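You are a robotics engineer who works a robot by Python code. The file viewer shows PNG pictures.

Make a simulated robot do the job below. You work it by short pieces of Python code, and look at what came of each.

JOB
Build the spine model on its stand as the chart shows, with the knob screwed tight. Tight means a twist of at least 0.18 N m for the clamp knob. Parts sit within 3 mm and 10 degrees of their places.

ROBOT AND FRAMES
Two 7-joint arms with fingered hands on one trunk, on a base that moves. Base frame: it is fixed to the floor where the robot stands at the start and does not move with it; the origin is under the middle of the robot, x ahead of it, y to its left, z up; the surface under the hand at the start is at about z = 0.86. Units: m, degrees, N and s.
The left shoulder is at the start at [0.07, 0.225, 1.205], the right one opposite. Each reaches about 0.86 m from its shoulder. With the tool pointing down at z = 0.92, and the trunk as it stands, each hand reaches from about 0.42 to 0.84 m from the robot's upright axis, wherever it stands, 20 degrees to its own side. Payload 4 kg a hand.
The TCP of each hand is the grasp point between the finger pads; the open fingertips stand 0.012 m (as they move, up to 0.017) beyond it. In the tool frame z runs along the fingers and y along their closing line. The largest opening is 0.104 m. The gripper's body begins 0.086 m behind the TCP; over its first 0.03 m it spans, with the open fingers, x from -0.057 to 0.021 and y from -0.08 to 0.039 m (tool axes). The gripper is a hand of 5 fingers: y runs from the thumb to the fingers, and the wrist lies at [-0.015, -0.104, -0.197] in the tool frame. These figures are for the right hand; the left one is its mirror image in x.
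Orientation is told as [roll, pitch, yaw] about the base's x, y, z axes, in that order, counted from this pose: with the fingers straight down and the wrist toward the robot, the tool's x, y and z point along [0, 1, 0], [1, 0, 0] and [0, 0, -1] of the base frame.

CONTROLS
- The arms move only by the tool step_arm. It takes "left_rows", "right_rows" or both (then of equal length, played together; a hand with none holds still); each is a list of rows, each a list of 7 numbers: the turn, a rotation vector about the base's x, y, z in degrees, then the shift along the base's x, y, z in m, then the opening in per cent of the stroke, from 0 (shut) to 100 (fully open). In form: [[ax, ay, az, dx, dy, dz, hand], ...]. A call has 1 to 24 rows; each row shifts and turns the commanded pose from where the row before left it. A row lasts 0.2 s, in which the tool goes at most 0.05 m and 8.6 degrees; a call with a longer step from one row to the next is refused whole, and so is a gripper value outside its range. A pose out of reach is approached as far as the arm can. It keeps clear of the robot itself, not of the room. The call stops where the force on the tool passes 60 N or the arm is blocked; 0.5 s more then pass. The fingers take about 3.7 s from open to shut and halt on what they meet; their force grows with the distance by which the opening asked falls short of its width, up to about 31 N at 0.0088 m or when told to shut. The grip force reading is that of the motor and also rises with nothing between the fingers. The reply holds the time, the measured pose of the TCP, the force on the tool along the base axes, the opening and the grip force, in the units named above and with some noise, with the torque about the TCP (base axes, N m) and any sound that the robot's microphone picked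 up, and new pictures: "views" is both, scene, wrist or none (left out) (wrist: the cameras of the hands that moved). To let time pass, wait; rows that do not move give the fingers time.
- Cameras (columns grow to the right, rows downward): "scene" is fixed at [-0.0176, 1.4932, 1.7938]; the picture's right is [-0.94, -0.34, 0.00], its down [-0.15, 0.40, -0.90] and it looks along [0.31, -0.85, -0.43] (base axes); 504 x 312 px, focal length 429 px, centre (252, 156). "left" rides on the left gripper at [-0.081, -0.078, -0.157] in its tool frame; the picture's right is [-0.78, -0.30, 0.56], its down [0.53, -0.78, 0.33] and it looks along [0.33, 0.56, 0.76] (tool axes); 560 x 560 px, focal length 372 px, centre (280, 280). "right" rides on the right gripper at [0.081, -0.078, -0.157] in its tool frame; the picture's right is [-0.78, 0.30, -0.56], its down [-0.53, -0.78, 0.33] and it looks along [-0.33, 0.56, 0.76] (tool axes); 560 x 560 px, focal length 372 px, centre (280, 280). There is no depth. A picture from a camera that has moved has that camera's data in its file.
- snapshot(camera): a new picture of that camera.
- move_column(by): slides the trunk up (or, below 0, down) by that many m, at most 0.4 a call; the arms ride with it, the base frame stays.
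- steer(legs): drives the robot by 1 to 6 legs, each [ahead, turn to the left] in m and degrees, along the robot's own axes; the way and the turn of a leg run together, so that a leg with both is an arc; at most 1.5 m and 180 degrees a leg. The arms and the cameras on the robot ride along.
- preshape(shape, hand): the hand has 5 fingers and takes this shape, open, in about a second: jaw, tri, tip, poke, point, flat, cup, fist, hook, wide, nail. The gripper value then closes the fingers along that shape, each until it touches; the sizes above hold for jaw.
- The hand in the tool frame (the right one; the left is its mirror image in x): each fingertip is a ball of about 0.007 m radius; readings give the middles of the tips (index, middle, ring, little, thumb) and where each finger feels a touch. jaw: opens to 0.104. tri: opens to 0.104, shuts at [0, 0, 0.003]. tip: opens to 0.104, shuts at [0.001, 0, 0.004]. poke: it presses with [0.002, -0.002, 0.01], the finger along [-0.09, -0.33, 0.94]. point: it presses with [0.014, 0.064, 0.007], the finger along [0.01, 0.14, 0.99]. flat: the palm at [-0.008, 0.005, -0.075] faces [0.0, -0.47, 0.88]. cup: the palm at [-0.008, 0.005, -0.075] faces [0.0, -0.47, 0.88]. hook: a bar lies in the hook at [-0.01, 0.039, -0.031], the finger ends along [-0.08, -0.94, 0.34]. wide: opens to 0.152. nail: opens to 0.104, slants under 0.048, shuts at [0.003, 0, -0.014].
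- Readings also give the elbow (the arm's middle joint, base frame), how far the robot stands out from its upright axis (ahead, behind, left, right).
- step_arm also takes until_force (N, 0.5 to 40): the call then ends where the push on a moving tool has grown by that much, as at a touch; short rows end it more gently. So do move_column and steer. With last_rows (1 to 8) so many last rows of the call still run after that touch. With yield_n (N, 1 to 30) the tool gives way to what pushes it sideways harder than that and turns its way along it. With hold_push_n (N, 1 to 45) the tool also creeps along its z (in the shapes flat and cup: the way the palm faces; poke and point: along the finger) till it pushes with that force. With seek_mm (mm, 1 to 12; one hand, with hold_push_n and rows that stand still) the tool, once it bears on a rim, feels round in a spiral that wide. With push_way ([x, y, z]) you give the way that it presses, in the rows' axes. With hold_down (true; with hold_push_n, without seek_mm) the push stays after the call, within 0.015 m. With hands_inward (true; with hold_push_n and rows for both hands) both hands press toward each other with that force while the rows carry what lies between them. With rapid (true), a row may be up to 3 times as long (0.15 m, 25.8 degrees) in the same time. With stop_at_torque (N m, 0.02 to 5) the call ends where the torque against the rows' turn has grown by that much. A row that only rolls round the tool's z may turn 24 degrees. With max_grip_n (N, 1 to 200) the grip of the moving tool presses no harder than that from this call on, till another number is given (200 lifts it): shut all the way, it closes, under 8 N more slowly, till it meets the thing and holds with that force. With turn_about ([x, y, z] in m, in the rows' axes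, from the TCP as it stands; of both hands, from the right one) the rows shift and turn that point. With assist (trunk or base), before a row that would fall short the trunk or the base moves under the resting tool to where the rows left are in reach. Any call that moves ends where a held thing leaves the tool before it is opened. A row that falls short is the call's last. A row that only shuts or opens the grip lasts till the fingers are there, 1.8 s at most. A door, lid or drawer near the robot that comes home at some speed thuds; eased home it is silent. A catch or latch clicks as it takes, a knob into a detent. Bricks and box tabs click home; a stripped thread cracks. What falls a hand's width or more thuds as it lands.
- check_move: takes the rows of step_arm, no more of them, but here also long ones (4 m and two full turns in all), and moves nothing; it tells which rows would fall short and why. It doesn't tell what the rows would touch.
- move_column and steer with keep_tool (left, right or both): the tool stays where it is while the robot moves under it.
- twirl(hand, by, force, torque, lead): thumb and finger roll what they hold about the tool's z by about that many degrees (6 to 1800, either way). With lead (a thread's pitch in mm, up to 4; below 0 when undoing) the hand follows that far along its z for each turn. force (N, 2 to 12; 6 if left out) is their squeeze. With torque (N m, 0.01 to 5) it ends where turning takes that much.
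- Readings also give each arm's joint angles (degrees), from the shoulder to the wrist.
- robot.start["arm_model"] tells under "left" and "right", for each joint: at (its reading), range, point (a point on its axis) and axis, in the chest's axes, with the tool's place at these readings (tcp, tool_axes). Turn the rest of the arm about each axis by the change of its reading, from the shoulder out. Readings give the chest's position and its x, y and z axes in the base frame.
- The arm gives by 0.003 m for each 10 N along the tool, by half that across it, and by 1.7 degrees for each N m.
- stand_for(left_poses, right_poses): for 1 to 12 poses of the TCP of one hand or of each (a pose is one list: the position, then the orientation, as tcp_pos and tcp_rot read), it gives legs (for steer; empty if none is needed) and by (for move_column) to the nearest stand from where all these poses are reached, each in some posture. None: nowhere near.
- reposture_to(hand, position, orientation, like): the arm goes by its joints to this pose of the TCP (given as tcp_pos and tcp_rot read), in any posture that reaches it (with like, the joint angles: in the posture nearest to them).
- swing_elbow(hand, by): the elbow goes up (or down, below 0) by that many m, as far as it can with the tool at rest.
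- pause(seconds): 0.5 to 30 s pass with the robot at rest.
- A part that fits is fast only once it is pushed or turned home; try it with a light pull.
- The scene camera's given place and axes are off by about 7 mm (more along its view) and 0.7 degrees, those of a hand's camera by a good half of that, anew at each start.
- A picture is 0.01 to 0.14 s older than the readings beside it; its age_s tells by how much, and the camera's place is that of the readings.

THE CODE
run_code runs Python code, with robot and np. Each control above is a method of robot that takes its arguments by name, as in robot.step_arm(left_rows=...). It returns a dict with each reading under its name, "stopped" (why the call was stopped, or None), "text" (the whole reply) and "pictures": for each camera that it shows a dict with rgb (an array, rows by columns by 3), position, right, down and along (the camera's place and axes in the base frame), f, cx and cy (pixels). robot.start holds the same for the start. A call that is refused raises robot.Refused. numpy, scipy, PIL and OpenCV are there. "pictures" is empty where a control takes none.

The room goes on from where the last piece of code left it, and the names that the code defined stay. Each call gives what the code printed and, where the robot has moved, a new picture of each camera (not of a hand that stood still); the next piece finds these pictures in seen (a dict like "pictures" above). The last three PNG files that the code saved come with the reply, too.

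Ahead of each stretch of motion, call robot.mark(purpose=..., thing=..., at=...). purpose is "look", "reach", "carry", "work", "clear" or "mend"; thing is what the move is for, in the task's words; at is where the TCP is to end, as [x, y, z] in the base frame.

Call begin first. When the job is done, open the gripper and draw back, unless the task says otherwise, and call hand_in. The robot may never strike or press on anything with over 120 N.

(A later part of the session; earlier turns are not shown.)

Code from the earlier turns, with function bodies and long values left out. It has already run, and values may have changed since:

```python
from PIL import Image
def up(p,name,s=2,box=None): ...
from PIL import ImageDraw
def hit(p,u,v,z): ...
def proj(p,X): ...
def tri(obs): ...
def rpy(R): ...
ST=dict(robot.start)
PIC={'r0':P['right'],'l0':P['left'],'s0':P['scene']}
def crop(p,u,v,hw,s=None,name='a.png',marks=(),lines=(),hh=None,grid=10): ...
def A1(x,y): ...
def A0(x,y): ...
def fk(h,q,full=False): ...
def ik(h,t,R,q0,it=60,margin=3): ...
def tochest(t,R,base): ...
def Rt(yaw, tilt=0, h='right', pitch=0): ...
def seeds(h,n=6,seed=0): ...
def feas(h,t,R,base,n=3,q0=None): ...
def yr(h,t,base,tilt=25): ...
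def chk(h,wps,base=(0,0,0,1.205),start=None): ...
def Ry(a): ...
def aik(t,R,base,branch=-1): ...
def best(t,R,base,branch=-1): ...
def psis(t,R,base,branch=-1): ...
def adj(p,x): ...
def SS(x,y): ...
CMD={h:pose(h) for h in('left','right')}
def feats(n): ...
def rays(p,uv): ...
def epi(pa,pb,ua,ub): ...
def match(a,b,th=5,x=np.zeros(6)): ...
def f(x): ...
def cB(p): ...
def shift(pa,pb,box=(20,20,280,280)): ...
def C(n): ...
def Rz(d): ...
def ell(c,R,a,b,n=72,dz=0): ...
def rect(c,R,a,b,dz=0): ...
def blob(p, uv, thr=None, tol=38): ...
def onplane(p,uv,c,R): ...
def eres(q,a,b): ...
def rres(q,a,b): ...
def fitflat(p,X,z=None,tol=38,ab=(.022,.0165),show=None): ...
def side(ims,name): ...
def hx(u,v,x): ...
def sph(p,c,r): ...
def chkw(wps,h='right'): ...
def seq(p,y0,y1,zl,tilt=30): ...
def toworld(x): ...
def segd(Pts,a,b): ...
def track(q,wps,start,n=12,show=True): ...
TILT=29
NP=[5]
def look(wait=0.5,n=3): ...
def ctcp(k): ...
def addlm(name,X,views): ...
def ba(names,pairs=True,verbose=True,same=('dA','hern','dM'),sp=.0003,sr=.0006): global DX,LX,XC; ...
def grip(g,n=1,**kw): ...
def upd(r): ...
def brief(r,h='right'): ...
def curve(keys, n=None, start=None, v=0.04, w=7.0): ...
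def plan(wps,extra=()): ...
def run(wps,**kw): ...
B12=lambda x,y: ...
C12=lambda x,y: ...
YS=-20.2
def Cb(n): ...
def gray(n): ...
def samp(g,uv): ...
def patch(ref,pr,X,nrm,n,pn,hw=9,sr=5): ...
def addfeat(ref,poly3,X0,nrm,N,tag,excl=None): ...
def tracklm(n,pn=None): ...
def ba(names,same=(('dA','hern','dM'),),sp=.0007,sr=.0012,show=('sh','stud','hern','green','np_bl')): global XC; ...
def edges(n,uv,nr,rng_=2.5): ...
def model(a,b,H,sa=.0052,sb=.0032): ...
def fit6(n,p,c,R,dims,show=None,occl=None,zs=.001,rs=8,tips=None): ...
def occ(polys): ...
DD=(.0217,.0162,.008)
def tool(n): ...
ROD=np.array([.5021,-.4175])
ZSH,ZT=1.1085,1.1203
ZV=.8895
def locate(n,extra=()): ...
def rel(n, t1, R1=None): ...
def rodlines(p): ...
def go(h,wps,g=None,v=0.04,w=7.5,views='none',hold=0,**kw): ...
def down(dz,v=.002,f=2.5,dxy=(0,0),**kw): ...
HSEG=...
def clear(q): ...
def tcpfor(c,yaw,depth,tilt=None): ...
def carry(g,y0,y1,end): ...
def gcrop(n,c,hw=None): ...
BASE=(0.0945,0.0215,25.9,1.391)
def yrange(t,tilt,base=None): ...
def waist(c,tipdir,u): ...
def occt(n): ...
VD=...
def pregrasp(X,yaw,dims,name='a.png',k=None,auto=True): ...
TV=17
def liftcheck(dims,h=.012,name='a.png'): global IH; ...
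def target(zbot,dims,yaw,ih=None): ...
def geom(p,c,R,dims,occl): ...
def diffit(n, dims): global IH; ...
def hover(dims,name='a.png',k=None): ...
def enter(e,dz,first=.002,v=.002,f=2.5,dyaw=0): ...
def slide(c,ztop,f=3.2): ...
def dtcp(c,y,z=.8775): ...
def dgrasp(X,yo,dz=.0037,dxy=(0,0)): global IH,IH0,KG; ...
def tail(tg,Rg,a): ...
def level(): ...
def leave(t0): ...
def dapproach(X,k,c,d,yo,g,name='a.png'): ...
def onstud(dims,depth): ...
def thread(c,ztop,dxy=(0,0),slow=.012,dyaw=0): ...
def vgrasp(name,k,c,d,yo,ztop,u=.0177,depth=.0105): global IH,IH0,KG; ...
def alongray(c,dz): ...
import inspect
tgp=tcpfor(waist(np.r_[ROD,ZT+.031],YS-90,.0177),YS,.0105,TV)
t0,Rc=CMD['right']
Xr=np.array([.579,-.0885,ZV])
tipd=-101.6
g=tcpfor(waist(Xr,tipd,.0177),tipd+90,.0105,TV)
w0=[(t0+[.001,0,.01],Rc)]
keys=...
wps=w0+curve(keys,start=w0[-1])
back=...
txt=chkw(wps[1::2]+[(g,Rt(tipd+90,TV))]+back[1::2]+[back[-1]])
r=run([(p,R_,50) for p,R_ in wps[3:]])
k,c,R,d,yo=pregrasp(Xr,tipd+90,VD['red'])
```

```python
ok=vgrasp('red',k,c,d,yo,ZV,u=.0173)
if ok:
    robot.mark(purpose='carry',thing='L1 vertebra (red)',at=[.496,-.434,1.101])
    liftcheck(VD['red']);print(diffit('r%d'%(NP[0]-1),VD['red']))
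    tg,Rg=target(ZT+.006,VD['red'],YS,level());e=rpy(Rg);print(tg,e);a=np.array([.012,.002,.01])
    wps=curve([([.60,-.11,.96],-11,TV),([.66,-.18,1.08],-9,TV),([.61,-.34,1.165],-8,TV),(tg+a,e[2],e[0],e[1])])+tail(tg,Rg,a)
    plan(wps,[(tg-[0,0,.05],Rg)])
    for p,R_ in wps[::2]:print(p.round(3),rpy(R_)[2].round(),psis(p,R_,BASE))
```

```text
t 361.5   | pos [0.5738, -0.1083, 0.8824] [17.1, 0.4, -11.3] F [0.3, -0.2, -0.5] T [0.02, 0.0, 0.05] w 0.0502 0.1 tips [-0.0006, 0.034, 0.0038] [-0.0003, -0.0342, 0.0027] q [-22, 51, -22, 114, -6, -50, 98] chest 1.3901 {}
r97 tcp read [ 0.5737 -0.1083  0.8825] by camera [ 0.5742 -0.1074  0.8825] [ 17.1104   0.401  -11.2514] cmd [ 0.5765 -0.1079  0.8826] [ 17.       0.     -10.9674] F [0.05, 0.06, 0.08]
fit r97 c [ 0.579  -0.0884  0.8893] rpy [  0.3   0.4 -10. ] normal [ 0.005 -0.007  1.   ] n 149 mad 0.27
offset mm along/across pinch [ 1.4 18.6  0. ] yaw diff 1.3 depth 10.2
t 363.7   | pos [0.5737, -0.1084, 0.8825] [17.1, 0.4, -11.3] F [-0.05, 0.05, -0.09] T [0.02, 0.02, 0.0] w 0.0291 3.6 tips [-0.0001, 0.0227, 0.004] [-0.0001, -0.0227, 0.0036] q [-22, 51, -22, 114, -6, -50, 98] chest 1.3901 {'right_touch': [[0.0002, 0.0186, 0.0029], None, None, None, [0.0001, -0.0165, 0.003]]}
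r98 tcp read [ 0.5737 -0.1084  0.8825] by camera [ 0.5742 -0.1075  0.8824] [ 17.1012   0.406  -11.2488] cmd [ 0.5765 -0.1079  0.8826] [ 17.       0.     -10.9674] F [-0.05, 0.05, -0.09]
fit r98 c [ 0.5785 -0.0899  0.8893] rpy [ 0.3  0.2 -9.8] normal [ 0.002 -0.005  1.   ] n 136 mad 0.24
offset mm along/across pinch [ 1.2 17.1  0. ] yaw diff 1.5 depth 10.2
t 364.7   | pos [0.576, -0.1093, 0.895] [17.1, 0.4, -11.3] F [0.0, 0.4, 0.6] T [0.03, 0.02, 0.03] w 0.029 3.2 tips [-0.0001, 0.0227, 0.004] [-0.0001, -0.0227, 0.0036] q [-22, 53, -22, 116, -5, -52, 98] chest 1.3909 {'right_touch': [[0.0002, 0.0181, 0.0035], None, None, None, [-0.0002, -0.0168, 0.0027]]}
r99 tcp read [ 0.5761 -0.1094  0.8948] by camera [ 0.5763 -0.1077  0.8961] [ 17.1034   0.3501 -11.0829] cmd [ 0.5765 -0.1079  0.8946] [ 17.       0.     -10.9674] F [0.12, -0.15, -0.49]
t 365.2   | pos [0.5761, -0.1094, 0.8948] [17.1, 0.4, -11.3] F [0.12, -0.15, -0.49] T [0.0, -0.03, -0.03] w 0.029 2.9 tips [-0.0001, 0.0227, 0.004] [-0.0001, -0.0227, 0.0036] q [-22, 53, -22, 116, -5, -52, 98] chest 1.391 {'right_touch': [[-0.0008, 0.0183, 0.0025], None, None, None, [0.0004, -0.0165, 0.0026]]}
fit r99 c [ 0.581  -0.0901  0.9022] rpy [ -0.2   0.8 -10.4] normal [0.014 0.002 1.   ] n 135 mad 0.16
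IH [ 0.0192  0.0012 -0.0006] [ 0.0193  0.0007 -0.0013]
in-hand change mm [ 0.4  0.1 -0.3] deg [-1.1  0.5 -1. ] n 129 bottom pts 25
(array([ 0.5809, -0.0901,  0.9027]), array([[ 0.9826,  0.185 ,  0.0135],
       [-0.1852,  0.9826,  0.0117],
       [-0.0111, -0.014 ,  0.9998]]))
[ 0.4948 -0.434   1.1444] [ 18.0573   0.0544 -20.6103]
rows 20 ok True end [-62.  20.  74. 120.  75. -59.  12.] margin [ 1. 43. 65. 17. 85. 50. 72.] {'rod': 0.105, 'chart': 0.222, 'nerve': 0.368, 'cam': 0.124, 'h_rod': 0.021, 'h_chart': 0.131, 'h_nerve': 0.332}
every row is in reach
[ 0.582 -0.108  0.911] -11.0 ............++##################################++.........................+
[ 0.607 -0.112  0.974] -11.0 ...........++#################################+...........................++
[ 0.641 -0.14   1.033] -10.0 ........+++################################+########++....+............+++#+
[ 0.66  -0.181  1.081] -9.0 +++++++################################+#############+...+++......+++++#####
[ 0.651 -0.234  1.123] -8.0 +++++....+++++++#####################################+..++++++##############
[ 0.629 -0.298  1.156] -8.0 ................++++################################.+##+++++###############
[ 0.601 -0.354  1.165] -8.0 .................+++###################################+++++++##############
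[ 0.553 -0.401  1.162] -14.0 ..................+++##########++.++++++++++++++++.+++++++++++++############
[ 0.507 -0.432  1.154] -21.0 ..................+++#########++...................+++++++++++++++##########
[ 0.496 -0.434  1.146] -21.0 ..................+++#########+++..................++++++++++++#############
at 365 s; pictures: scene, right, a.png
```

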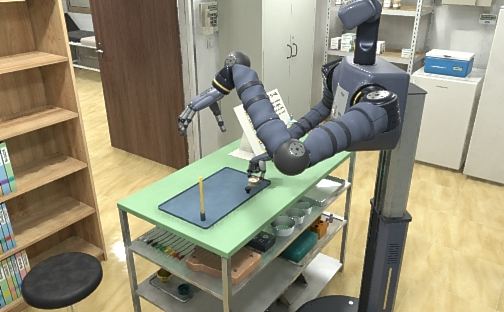

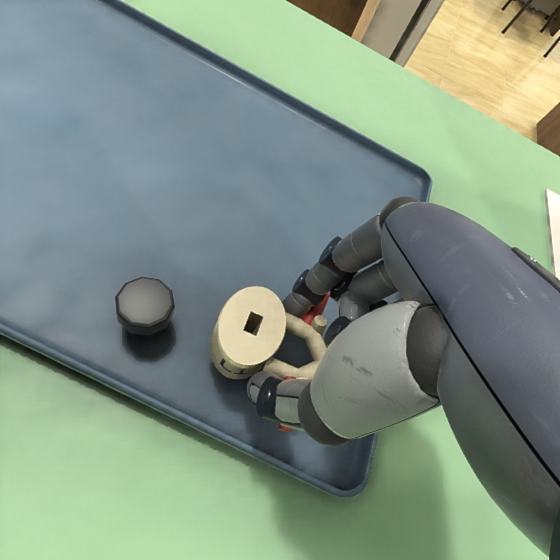

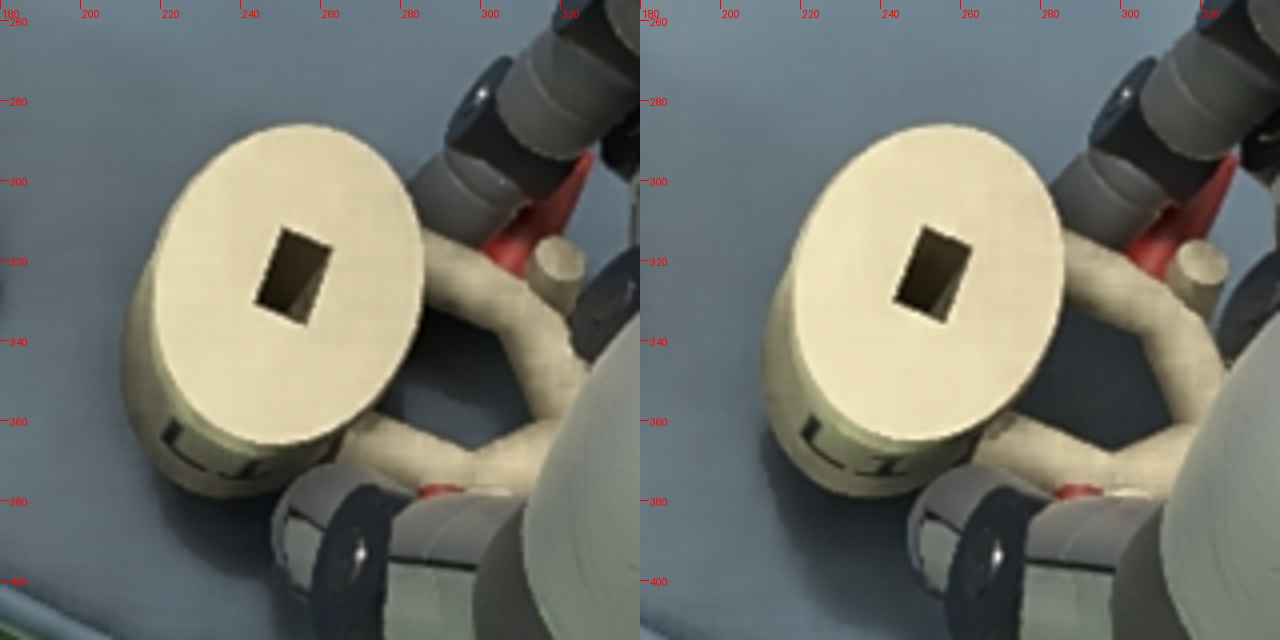

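```python
r=run(wps)
if not r['stopped'] and ST.get('right_touch'):k,c,R,e=onstud(VD['red'],.007)
```

```text
t 369.9   | pos [0.4938, -0.4348, 1.1433] [18.0, 0.4, -20.6] F [0.1, 0.0, -1.1] T [-0.01, 0.01, 0.0] w 0.0312 3.1 tips [-0.0001, 0.0227, 0.004] [-0.0001, -0.0227, 0.0036] q [-47, 20, 86, 122, 72, -82, 11] chest 1.3892 {'right_touch': [[-0.0002, 0.0183, 0.0034], None, None, None, [0.0004, -0.0167, 0.0018]]}
r100 tcp read [ 0.4939 -0.4348  1.1433] by camera [ 0.495  -0.4341  1.1445] [ 17.9976   0.3258 -20.5931] cmd [ 0.4948 -0.434   1.1444] [ 18.0573   0.0544 -20.6103] F [0.04, 0.19, -0.23]
locate r100 56 dx [ 0.4  0.6 -0.5 -1.4  0.2  0. ] mad 0.07 tool [ 0.494  -0.4344  1.1447] [ 17.96   0.39 -20.62]
in-hand change mm [ 0.4  0.1 -0.2] deg [-1.   1.  -0.5] n 122 bottom pts 24
bottom-stud mm [-1.2 -0.2  6.4] in stand axes [-1.  -0.6  6.4] top [-0.5 -0.6 31.4] rpy to stand [0.1 1.2 0.6] top z 1.1517
t 372.3   | pos [0.4955, -0.4334, 1.1306] [18.0, 0.5, -20.6] F [-0.8, 0.0, -0.5] T [0.03, -0.02, -0.01] w 0.0312 3.1 tips [-0.0001, 0.0227, 0.004] [-0.0001, -0.0227, 0.0036] q [-46, 19, 84, 122, 71, -80, 10] chest 1.3892 {'right_touch': [[-0.0007, 0.018, 0.0034], None, None, None, [0.0002, -0.0166, 0.002]]}
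r101 tcp read [ 0.4956 -0.4337  1.1308] by camera [ 0.4957 -0.4341  1.1329] [ 17.9922   0.3598 -20.4718] cmd [ 0.4958 -0.4339  1.131 ] [ 18.0573   0.0544 -20.6103] F [0.19, -0.22, -0.38]
locate r101 55 dx [-0.8  0.6  0.5 -1.9  0.3  1.6] mad 0.08 tool [ 0.4951 -0.4336  1.1319] [ 18.     0.44 -20.59]
in-hand change mm [ 0.4  0.1 -0.2] deg [-1.   1.1 -0.1] n 122 bottom pts 22
bottom-stud mm [-0.1  0.7 -6.4] in stand axes [-0.3  0.6 -6.4] top [ 0.3  0.6 18.6] rpy to stand [0.1 1.3 0.9] top z 1.1389
at 373 s; pictures: scene, right, a.png, b.png
```

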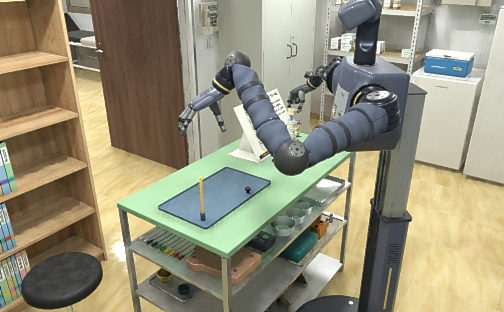

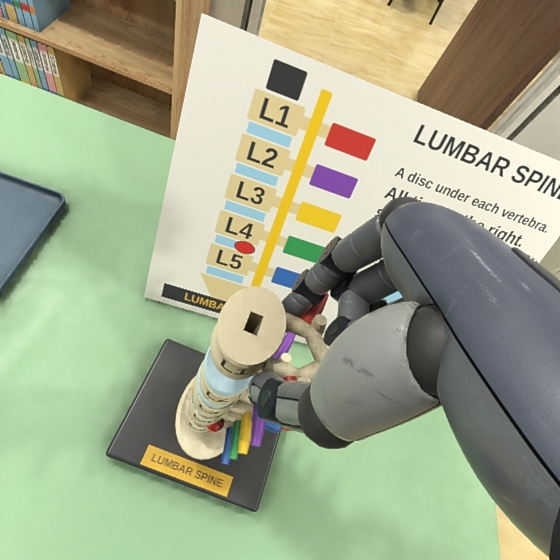

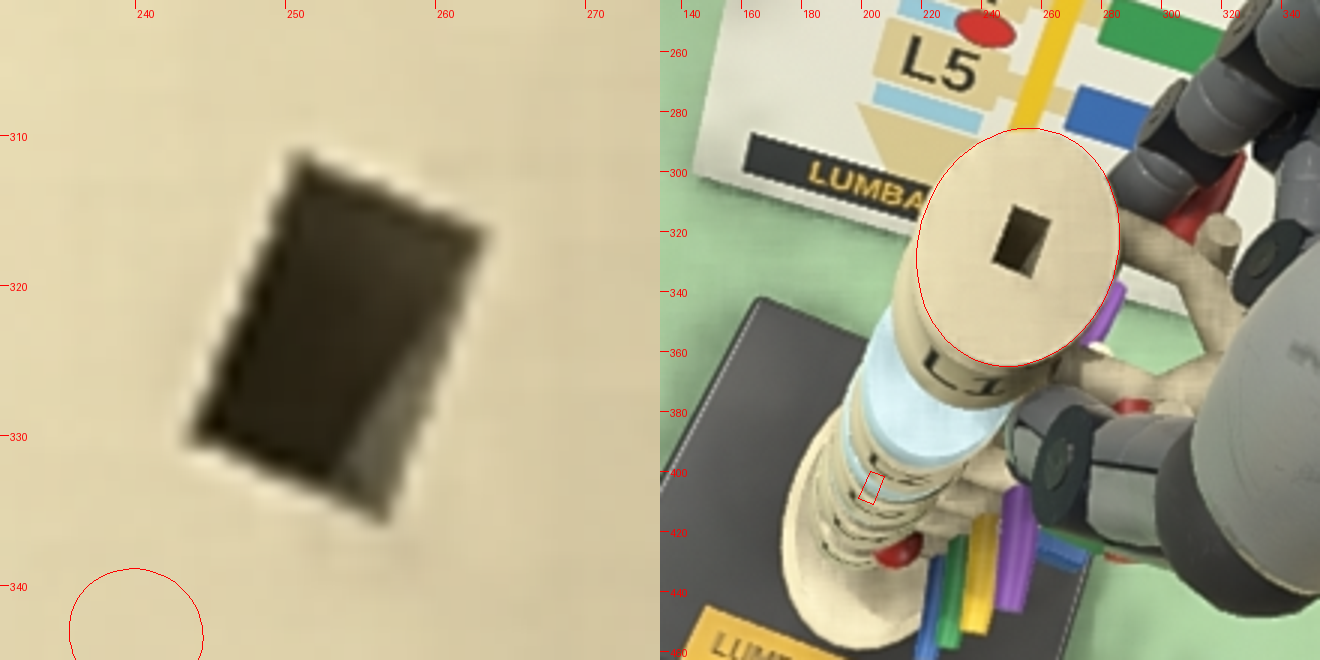

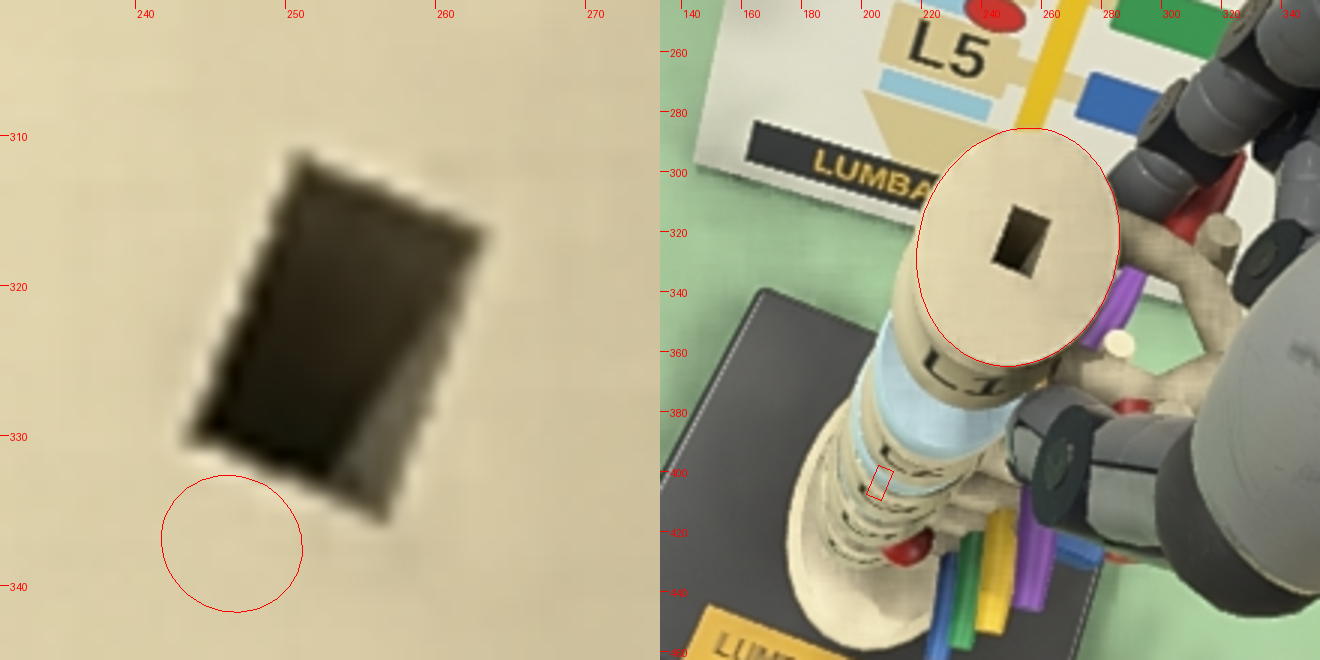

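```python
r=thread(c,1.108,(0,-.0003),dyaw=-.6)
k,c,R,e=hover(VD['red'])
```

```text
t 376.2   | pos [0.4945, -0.4345, 1.0946] [18.0, 0.4, -21.0] F [0.1, 1.1, 0.8] T [-0.01, 0.04, 0.0] w 0.0315 2.7 tips [0.0008, 0.0219, 0.004] [0.0003, -0.0215, 0.0031] q [-45, 16, 80, 120, 68, -76, 7] chest 1.3892 {'right_touch': [[0.0002, 0.0198, 0.0004], None, None, None, [-0.0005, -0.0169, 0.0003]]}
r102 tcp read [ 0.4947 -0.4344  1.0944] by camera [ 0.4958 -0.4329  1.0958] [ 18.0313   0.3754 -21.1092] cmd [ 0.4956 -0.4341  1.0961] [ 18.0573   0.0544 -21.2103] F [-0.25, 0.32, 0.15]
locate r102 58 dx [ 0.9  0.3 -0.3 -1.2  0.4 -1. ] mad 0.08 tool [ 0.4952 -0.4338  1.0962] [ 17.96   0.44 -21.09]
in-hand change mm [ 0.4 -1.4 -0.2] deg [ 0.6  3.5 -4. ] n 83 bottom pts 27
bottom-stud mm [ -1.1  -0.  -42.1] in stand axes [ -1.   -0.4 -42.1] top [  0.6  -1.2 -17.2] rpy to stand [ 1.6  3.8 -3.4] top z 1.1031
at 377 s; pictures: scene, right, a.png
```

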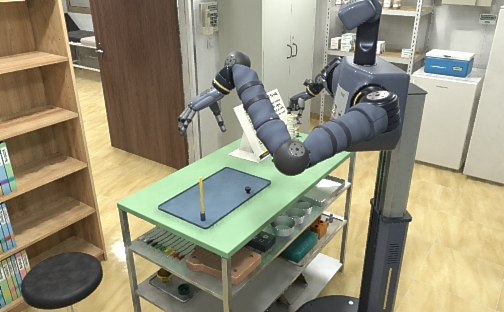

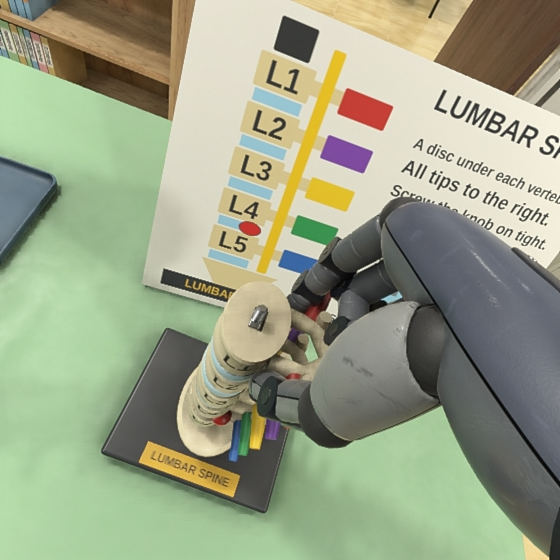

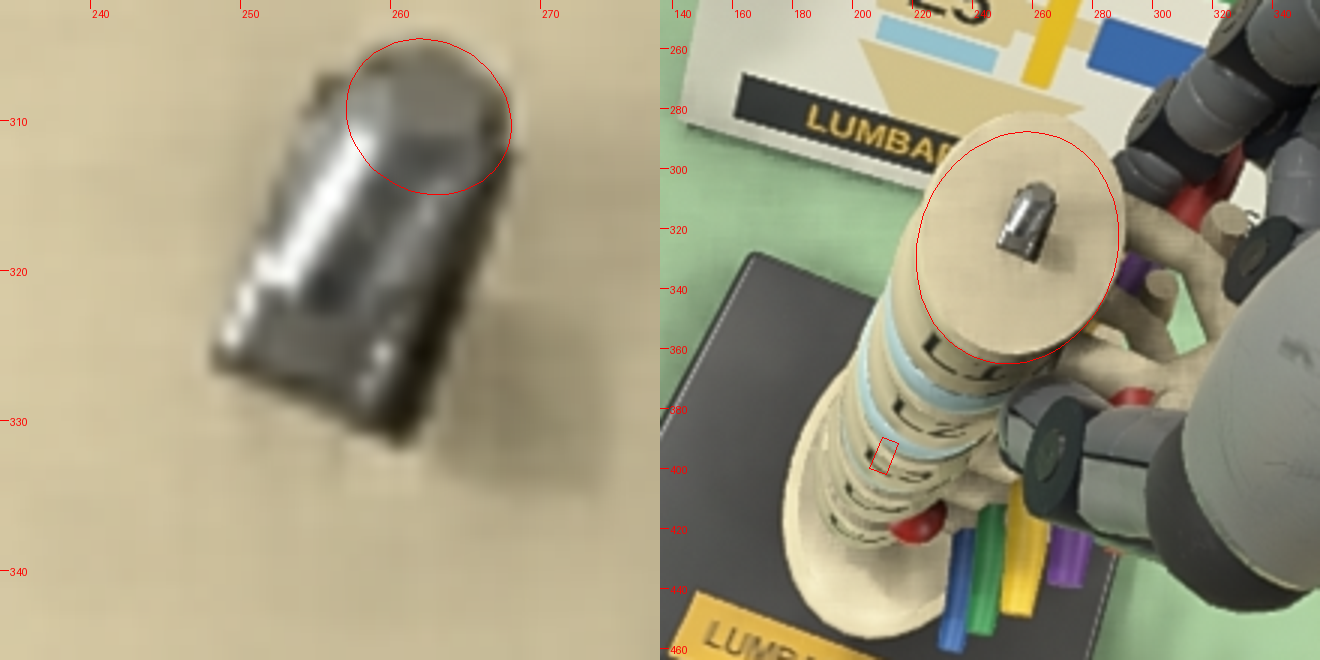

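```python
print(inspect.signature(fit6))
for z in(1.107,1.109,1.111):
    c,R=fit6(k,Cb(k),np.r_[ROD,z],Rz(YS),VD['red'],occl=occt(k),show='a.png' if z==1.109 else None)
KX=np.array([.588,-.04,.89])
ims=[]
for n in ['r79','r81','r96','r98','r95','r90','r4','r12','r17','r27','r28','r31','r37','r38','r44']:
    uv=proj(Cb(n),KX);dd=np.linalg.norm(Cb(n)['position']-KX);el=np.degrees(np.arcsin((Cb(n)['position']-KX)[2]/dd));print(n,uv.round(),round(dd,3),round(el))
    hw=int(372*.026/dd*(1+((uv-280)**2).sum()/372**2));im=crop(PIC[n],*uv,hw,max(1,int(300/2/hw)+1),None).resize((300,300));im=Image.fromarray((255*(np.array(im)/255.)**.55).astype('uint8'));ImageDraw.Draw(im).text((130,285),n,fill=(255,255,0));ims.append(im)
W=Image.new('RGB',(1500,900))
for i,im in enumerate(ims):W.paste(im,(i%5*300,i//5*300))
W.save('b.png')
```

```text
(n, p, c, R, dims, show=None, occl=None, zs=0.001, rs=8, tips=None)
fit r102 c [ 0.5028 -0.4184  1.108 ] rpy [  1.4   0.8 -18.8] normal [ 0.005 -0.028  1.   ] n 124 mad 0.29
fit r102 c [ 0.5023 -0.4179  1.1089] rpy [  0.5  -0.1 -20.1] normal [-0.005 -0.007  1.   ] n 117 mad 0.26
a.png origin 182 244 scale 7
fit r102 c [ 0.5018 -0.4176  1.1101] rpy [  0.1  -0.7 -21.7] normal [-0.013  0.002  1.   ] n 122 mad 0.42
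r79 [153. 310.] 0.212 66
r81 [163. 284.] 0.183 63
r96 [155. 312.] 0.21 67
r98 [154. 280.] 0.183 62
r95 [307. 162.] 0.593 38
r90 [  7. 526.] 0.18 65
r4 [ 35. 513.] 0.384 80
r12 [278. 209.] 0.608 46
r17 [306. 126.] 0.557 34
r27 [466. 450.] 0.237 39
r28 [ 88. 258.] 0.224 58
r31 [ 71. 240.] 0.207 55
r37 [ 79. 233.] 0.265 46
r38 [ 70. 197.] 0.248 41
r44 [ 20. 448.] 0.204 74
at 377 s; pictures: a.png, b.png
```

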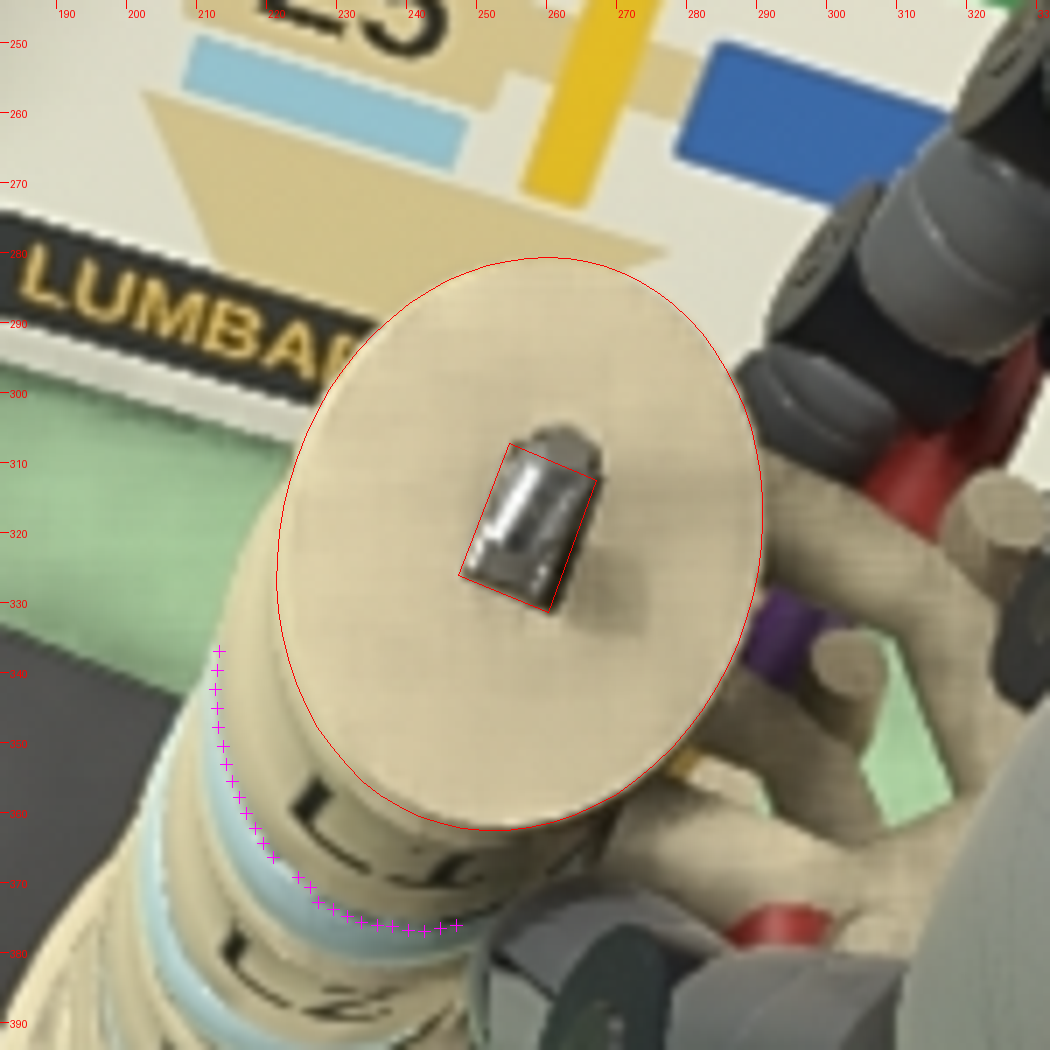

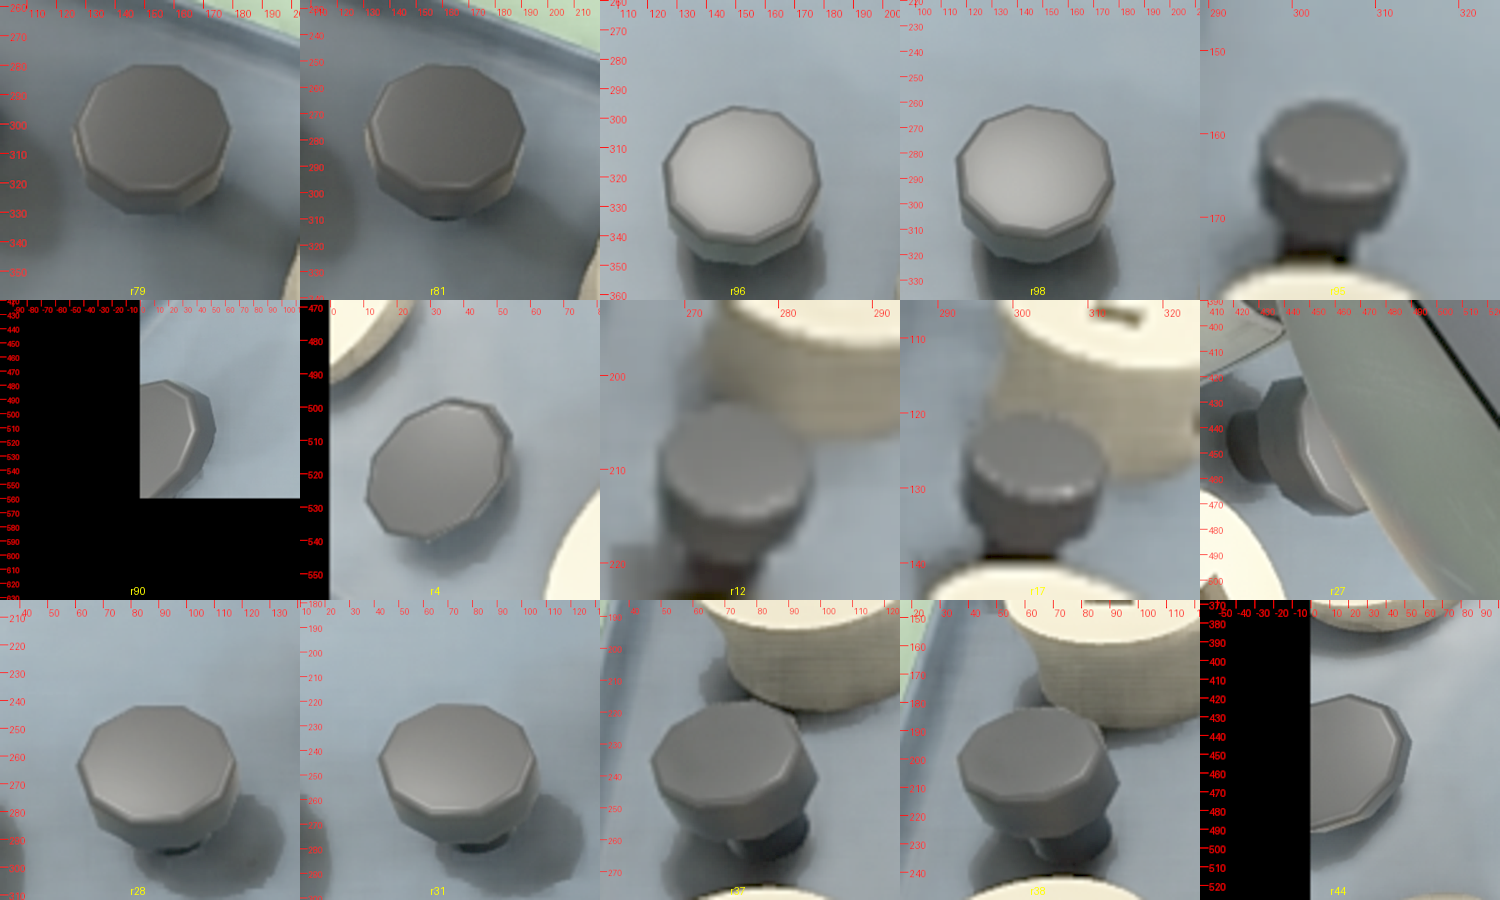

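```python
Xk,res=tri([(Cb('r79'),154,302.5),(Cb('r96'),152.3,319.8),(Cb('r28'),90.5,262.3),(Cb('r37'),71.8,232)]);print(Xk,res)
from scipy.spatial import ConvexHull
def deca(c,R,r,dz):
    t=np.radians(np.arange(11)*36+18);return np.array(c)+np.stack([r*np.cos(t),r*np.sin(t),0*t+dz],1)@R.T
def klines(p,c,R,K):
    r,hh,rh,H=K
    return [proj(p,deca(c,R,r-.001,0)),proj(p,deca(c,R,r,-.001)),proj(p,deca(c,R,r,-hh)),proj(p,ell(c,R,rh,rh,dz=-H))]
def kshow(ns,c,R,K,name,offs=None):
    ims=[]
    for i,n in enumerate(ns):
        p=dict(PIC[n]);p['rgb']=(255*(p['rgb']/255.)**.55).astype('uint8');uv=proj(Cb(n),c+R@[0,0,-.008]);o=0 if offs is None else offs[i]
        ims.append(crop(p,*uv,42,6,None,lines=[l+o for l in klines(Cb(n),c,R,K)]))
    W=Image.new('RGB',(504*min(3,len(ims)),504*((len(ims)+2)//3)))
    for i,im in enumerate(ims):W.paste(im,(i%3*504,i//3*504))
    W.save(name)
v=hit(Cb('r96'),179,322,Xk[2]-.001)-Xk;print(v,np.hypot(*v[:2]),np.degrees(np.arctan2(v[1],v[0])))
yk=np.degrees(np.arctan2(v[1],v[0]))-18
kshow(['r79','r98','r28','r37','r38','r27'],Xk,Rz(yk),(.014,.011,.007,Xk[2]-.8645),'a.png')
```

```text
[ 0.584  -0.0396  0.891 ] [array([ 0.4, -0.3]), array([ 0.1, -2. ]), array([0.3, 0.7]), array([-0.5,  0.9])]
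[ 0.0013 -0.0137 -0.001 ] 0.013764549079529814 -84.66844411778273
at 377 s; pictures: a.png
```

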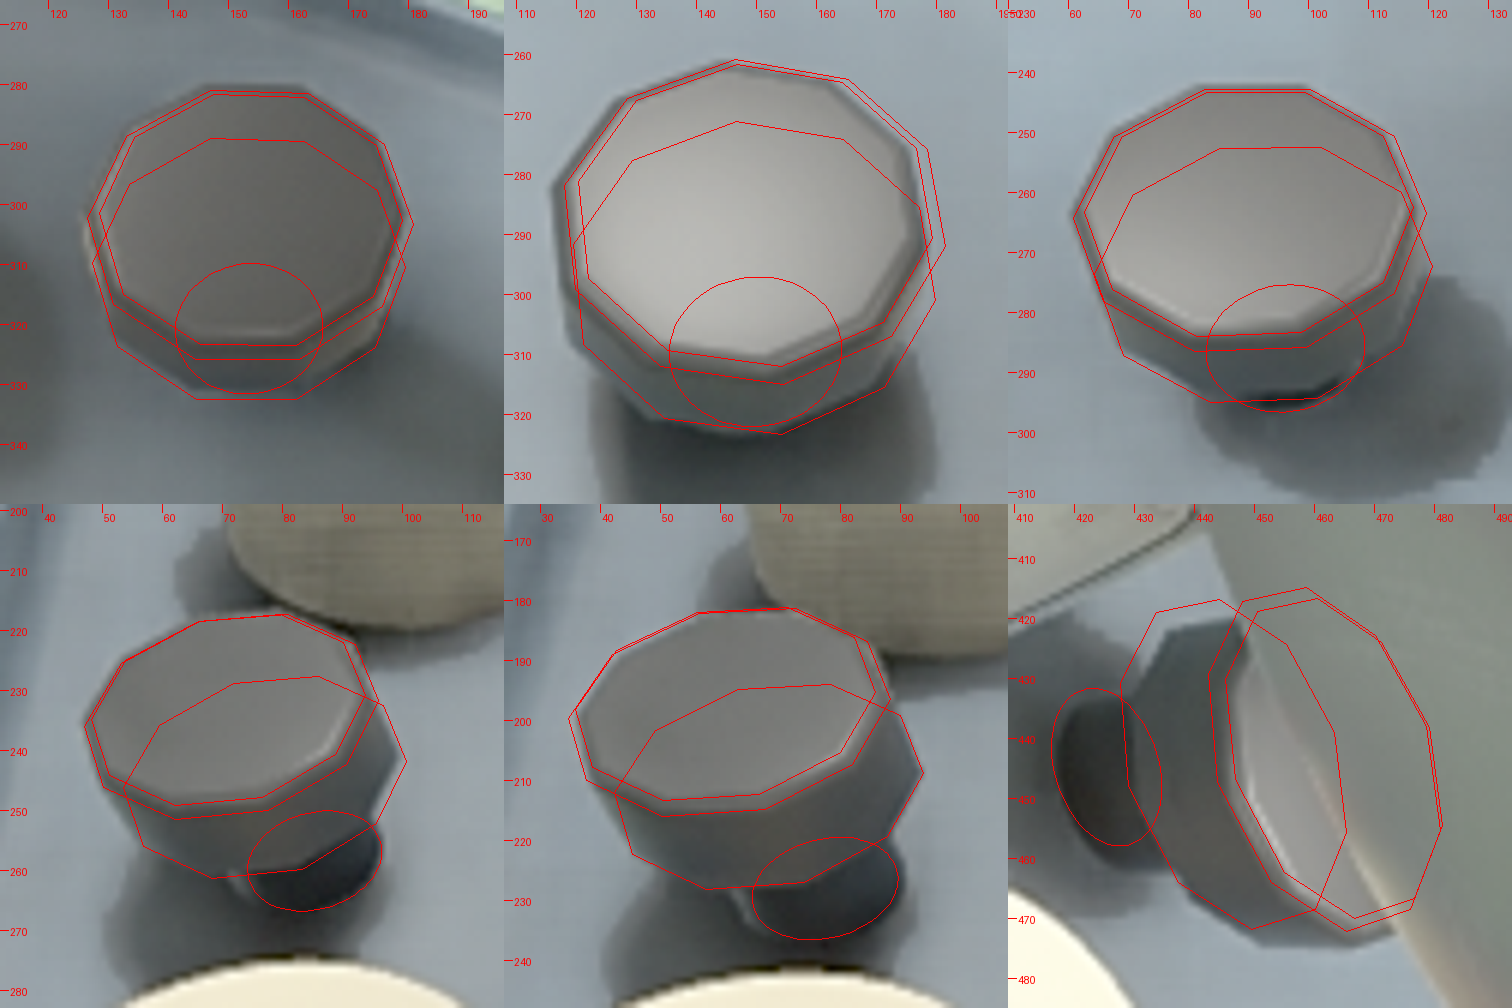

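```python
print('yaw           ',' '.join('%3d'%y for y in range(-180,180,15)))
print('tray          ',yrange(np.r_[Xk[:2],.8893],0))
print('stud          ',yrange(np.r_[ROD,1.14],0))
for y in range(-30,170,15):print(y,'\t',psis(np.r_[ROD,1.14],Rt(y,0),BASE),best(np.r_[ROD,1.14],Rt(y,0),BASE))
print(ST['right_fingertips']);print(HSEG)
```

```text
yaw            -180 -165 -150 -135 -120 -105 -90 -75 -60 -45 -30 -15   0  15  30  45  60  75  90 105 120 135 150 165
tray            39  31  24  16   8   4   8  12  17  24  30  33  32  31  33  35  39  43  48  54  59  53  49  44
stud            21  20  22  26  20  15  10   7   5   6   8  12  17  22  22  19  16  18  22  26  27  27  27  24
-30 	 +++...............+++++++++++++++........+++++++++++++++++...+++++++++++++++ (8, 24, array([ -20.,   18.,   78.,  136.,   33., -106.,    8.]))
-15 	 ..................+++##########++............+++++++++++....++++############ (12, 28, array([ -25.,   19.,   82.,  132.,   47., -102.,   -3.]))
0 	 ...................+++#########++.............++++++.++++++++++++########### (17, 36, array([-33.,  22.,  83., 127.,  61., -96., -12.]))
15 	 ....................++#########++...........++++++..+++++++++++++########### (22, 44, array([-41.,  25.,  83., 122.,  74., -91., -24.]))
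30 	 .....................+++#######++......++++++++++....++++++++++++########### (22, 48, array([-44.,  29.,  83., 116.,  84., -92., -38.]))
45 	 .......................++######++++++++++++++++#+.....++############++++++++ (19, 52, array([-47.,  34.,  81., 110.,  92., -95., -51.]))
60 	 .........................++####+++++++#########++.......++#######+++++...... (16, 56, array([-50.,  38.,  80., 105.,  98., -98., -64.]))
75 	 ...........................+++##################++........+####++++......... (18, 120, array([  63.,  129.,  -95.,  100.,  145.,  -64., -102.]))
90 	 ..............................++################+++........+++++..........++ (22, 116, array([  66.,  125.,  -93.,   96.,  140.,  -74., -109.]))
105 	 ................................+++###############++.........+........++++## (26, 116, array([  64.,  121.,  -91.,   94.,  138.,  -82., -119.]))
120 	 ...................................+++#############++.............+++####### (27, 120, array([  55.,  118.,  -85.,   92.,  137.,  -86., -131.]))
135 	 .....................................+++#############++...........++######## (27, 232, array([ 114.,   32.,  110.,   93., -137.,  -87.,  144.]))
150 	 .......................................++###########+++............+++###### (27, 240, array([ 108.,   27.,  109.,   94., -137.,  -85.,  130.]))
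165 	 ........................................++######++++.......+.........++##### (24, 240, array([ 108.,   22.,  110.,   97., -140.,  -78.,  120.]))
[[0.0008, 0.0219, 0.004], [-0.0092, -0.0041, -0.0534], [-0.0245, -0.0053, -0.0608], [-0.0369, -0.0076, -0.067], [-0.0003, -0.0222, 0.0026]]
[([0, -0.033, 0.003], [0, -0.048, -0.05], 0.012), ([0, -0.048, -0.05], [0, -0.04, -0.11], 0.02), ([0, 0.033, 0.003], [0.01, 0.048, -0.05], 0.011), ([0.01, 0.048, -0.05], [0.012, 0.015, -0.09], 0.012), ([-0.01, 0.02, -0.035], [-0.045, 0.015, -0.05], 0.018), ([-0.04, 0.015, -0.08], [-0.035, -0.04, -0.125], 0.02)]
at 377 s; pictures: none, as the robot has not moved
```

```python
t0,Rc=CMD['right'];w0=[(t0+[0,-.001,.012],Rc)]
g=np.r_[Xk[:2],.8895]+Rz(41.3)@[.0004,0,0]
keys=[(t0+[0,-.003,.045],-18,17),([.555,-.39,1.16],-4,14),([.605,-.21,1.08],20,7),(g+[.002,-.02,.062],38,1),(g+[0,0,.028],41.3,0)]
wps=w0+curve(keys,start=w0[-1]);plan(wps,[(g,Rt(41.3,0))])
if chkw(wps).startswith('every'):
    robot.mark(purpose='clear',thing='L1 vertebra (red)',at=wps[3][0].tolist())
    grip(50);run(wps[:4])
    robot.mark(purpose='reach',thing='clamp knob',at=g.tolist())
    run([(p,R_,38) for p,R_ in wps[4:]])
    k=look();DX[k]=np.zeros(6);KK=(.0137,.0115,.0075,.0265)
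    kshow([k],Xk,Rz(yk),KK,'a.png');up(PIC[k],'b.png',2)
```

```text
rows 18 ok True end [-14.  35. -12. 110.  26. -50.   6.] margin [ 19.  39.  62.  16.  89.  33. 157.] {'rod': 0.11, 'chart': 0.234, 'nerve': 0.303, 'cam': 0.129, 'h_rod': 0.018, 'h_chart': 0.148, 'h_nerve': 0.22}
every row is in reach
t 378.4   | pos [0.4947, -0.4345, 1.0944] [18.0, 0.4, -21.2] F [0.07, 0.12, 0.24] T [-0.03, -0.03, -0.01] w 0.0512 0.0 tips [-0.0003, 0.0319, 0.0036] [0.0, -0.0348, 0.0034] q [-44, 16, 80, 120, 68, -76, 7] chest 1.3892 {}
t 379.7   | pos [0.5389, -0.4122, 1.1553] [15.0, 0.5, -8.8] F [0.3, -0.6, -0.9] T [-0.01, 0.0, -0.01] w 0.0515 0.0 tips [-0.0003, 0.0319, 0.0036] [0.0, -0.0348, 0.0034] q [-46, 30, 81, 120, 74, -82, 7] chest 1.3893 {}
t 383.0   | pos [0.5858, -0.0362, 0.9159] [0.0, 0.6, 41.4] F [-0.1, 0.9, 0.5] T [0.03, -0.01, 0.0] w 0.0403 0.0 tips [-0.0006, 0.0267, 0.0037] [-0.0001, -0.0272, 0.0027] q [-13, 36, -11, 114, 27, -55, 8] chest 1.3898 {}
r103 tcp read [ 0.5858 -0.0364  0.9161] by camera [ 0.5833 -0.0376  0.9174] [-0.0149  0.5033 41.4345] cmd [ 0.5843 -0.0393  0.9175] [ 0.   0.  41.3] F [0.13, 0.15, 0.37]
at 384 s; pictures: scene, right, a.png, b.png
```

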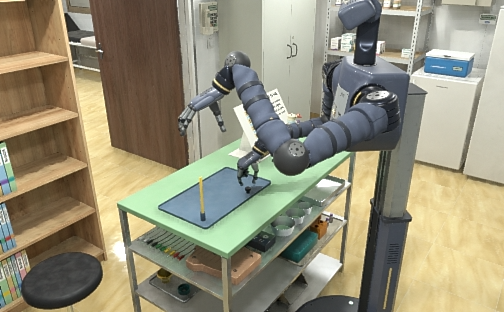

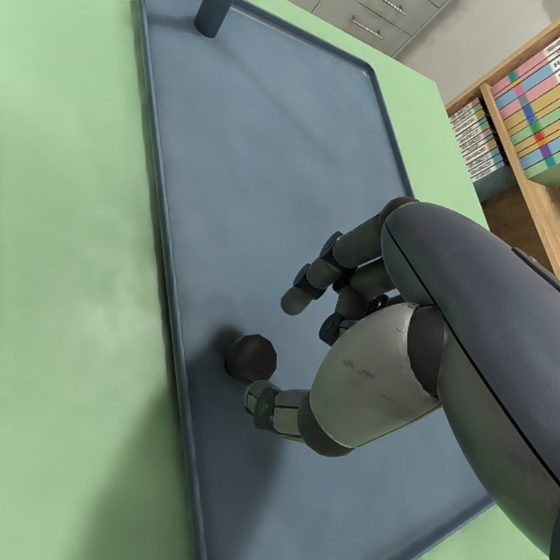

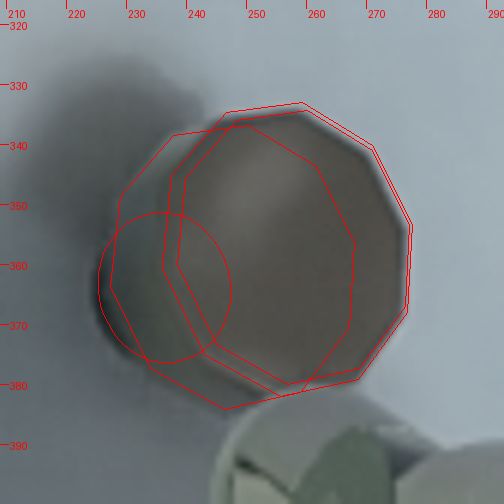

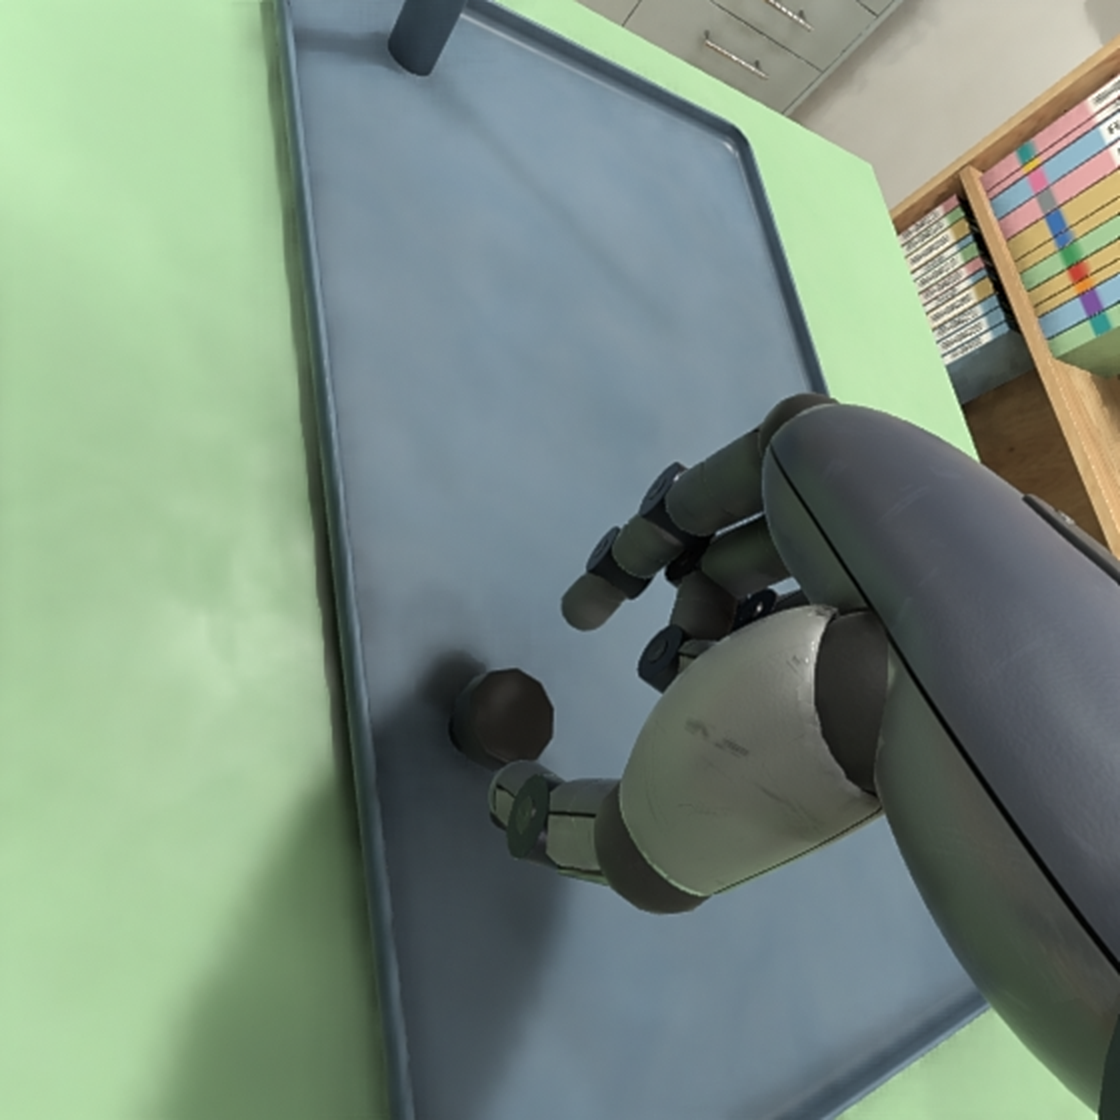

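```python
from matplotlib.path import Path as _P
```

```text
Traceback (most recent call last):
  File "code126", line 1, in <module>
    from matplotlib.path import Path as _P
ModuleNotFoundError: No module named 'matplotlib'
at 384 s; pictures: none, as the robot has not moved
```

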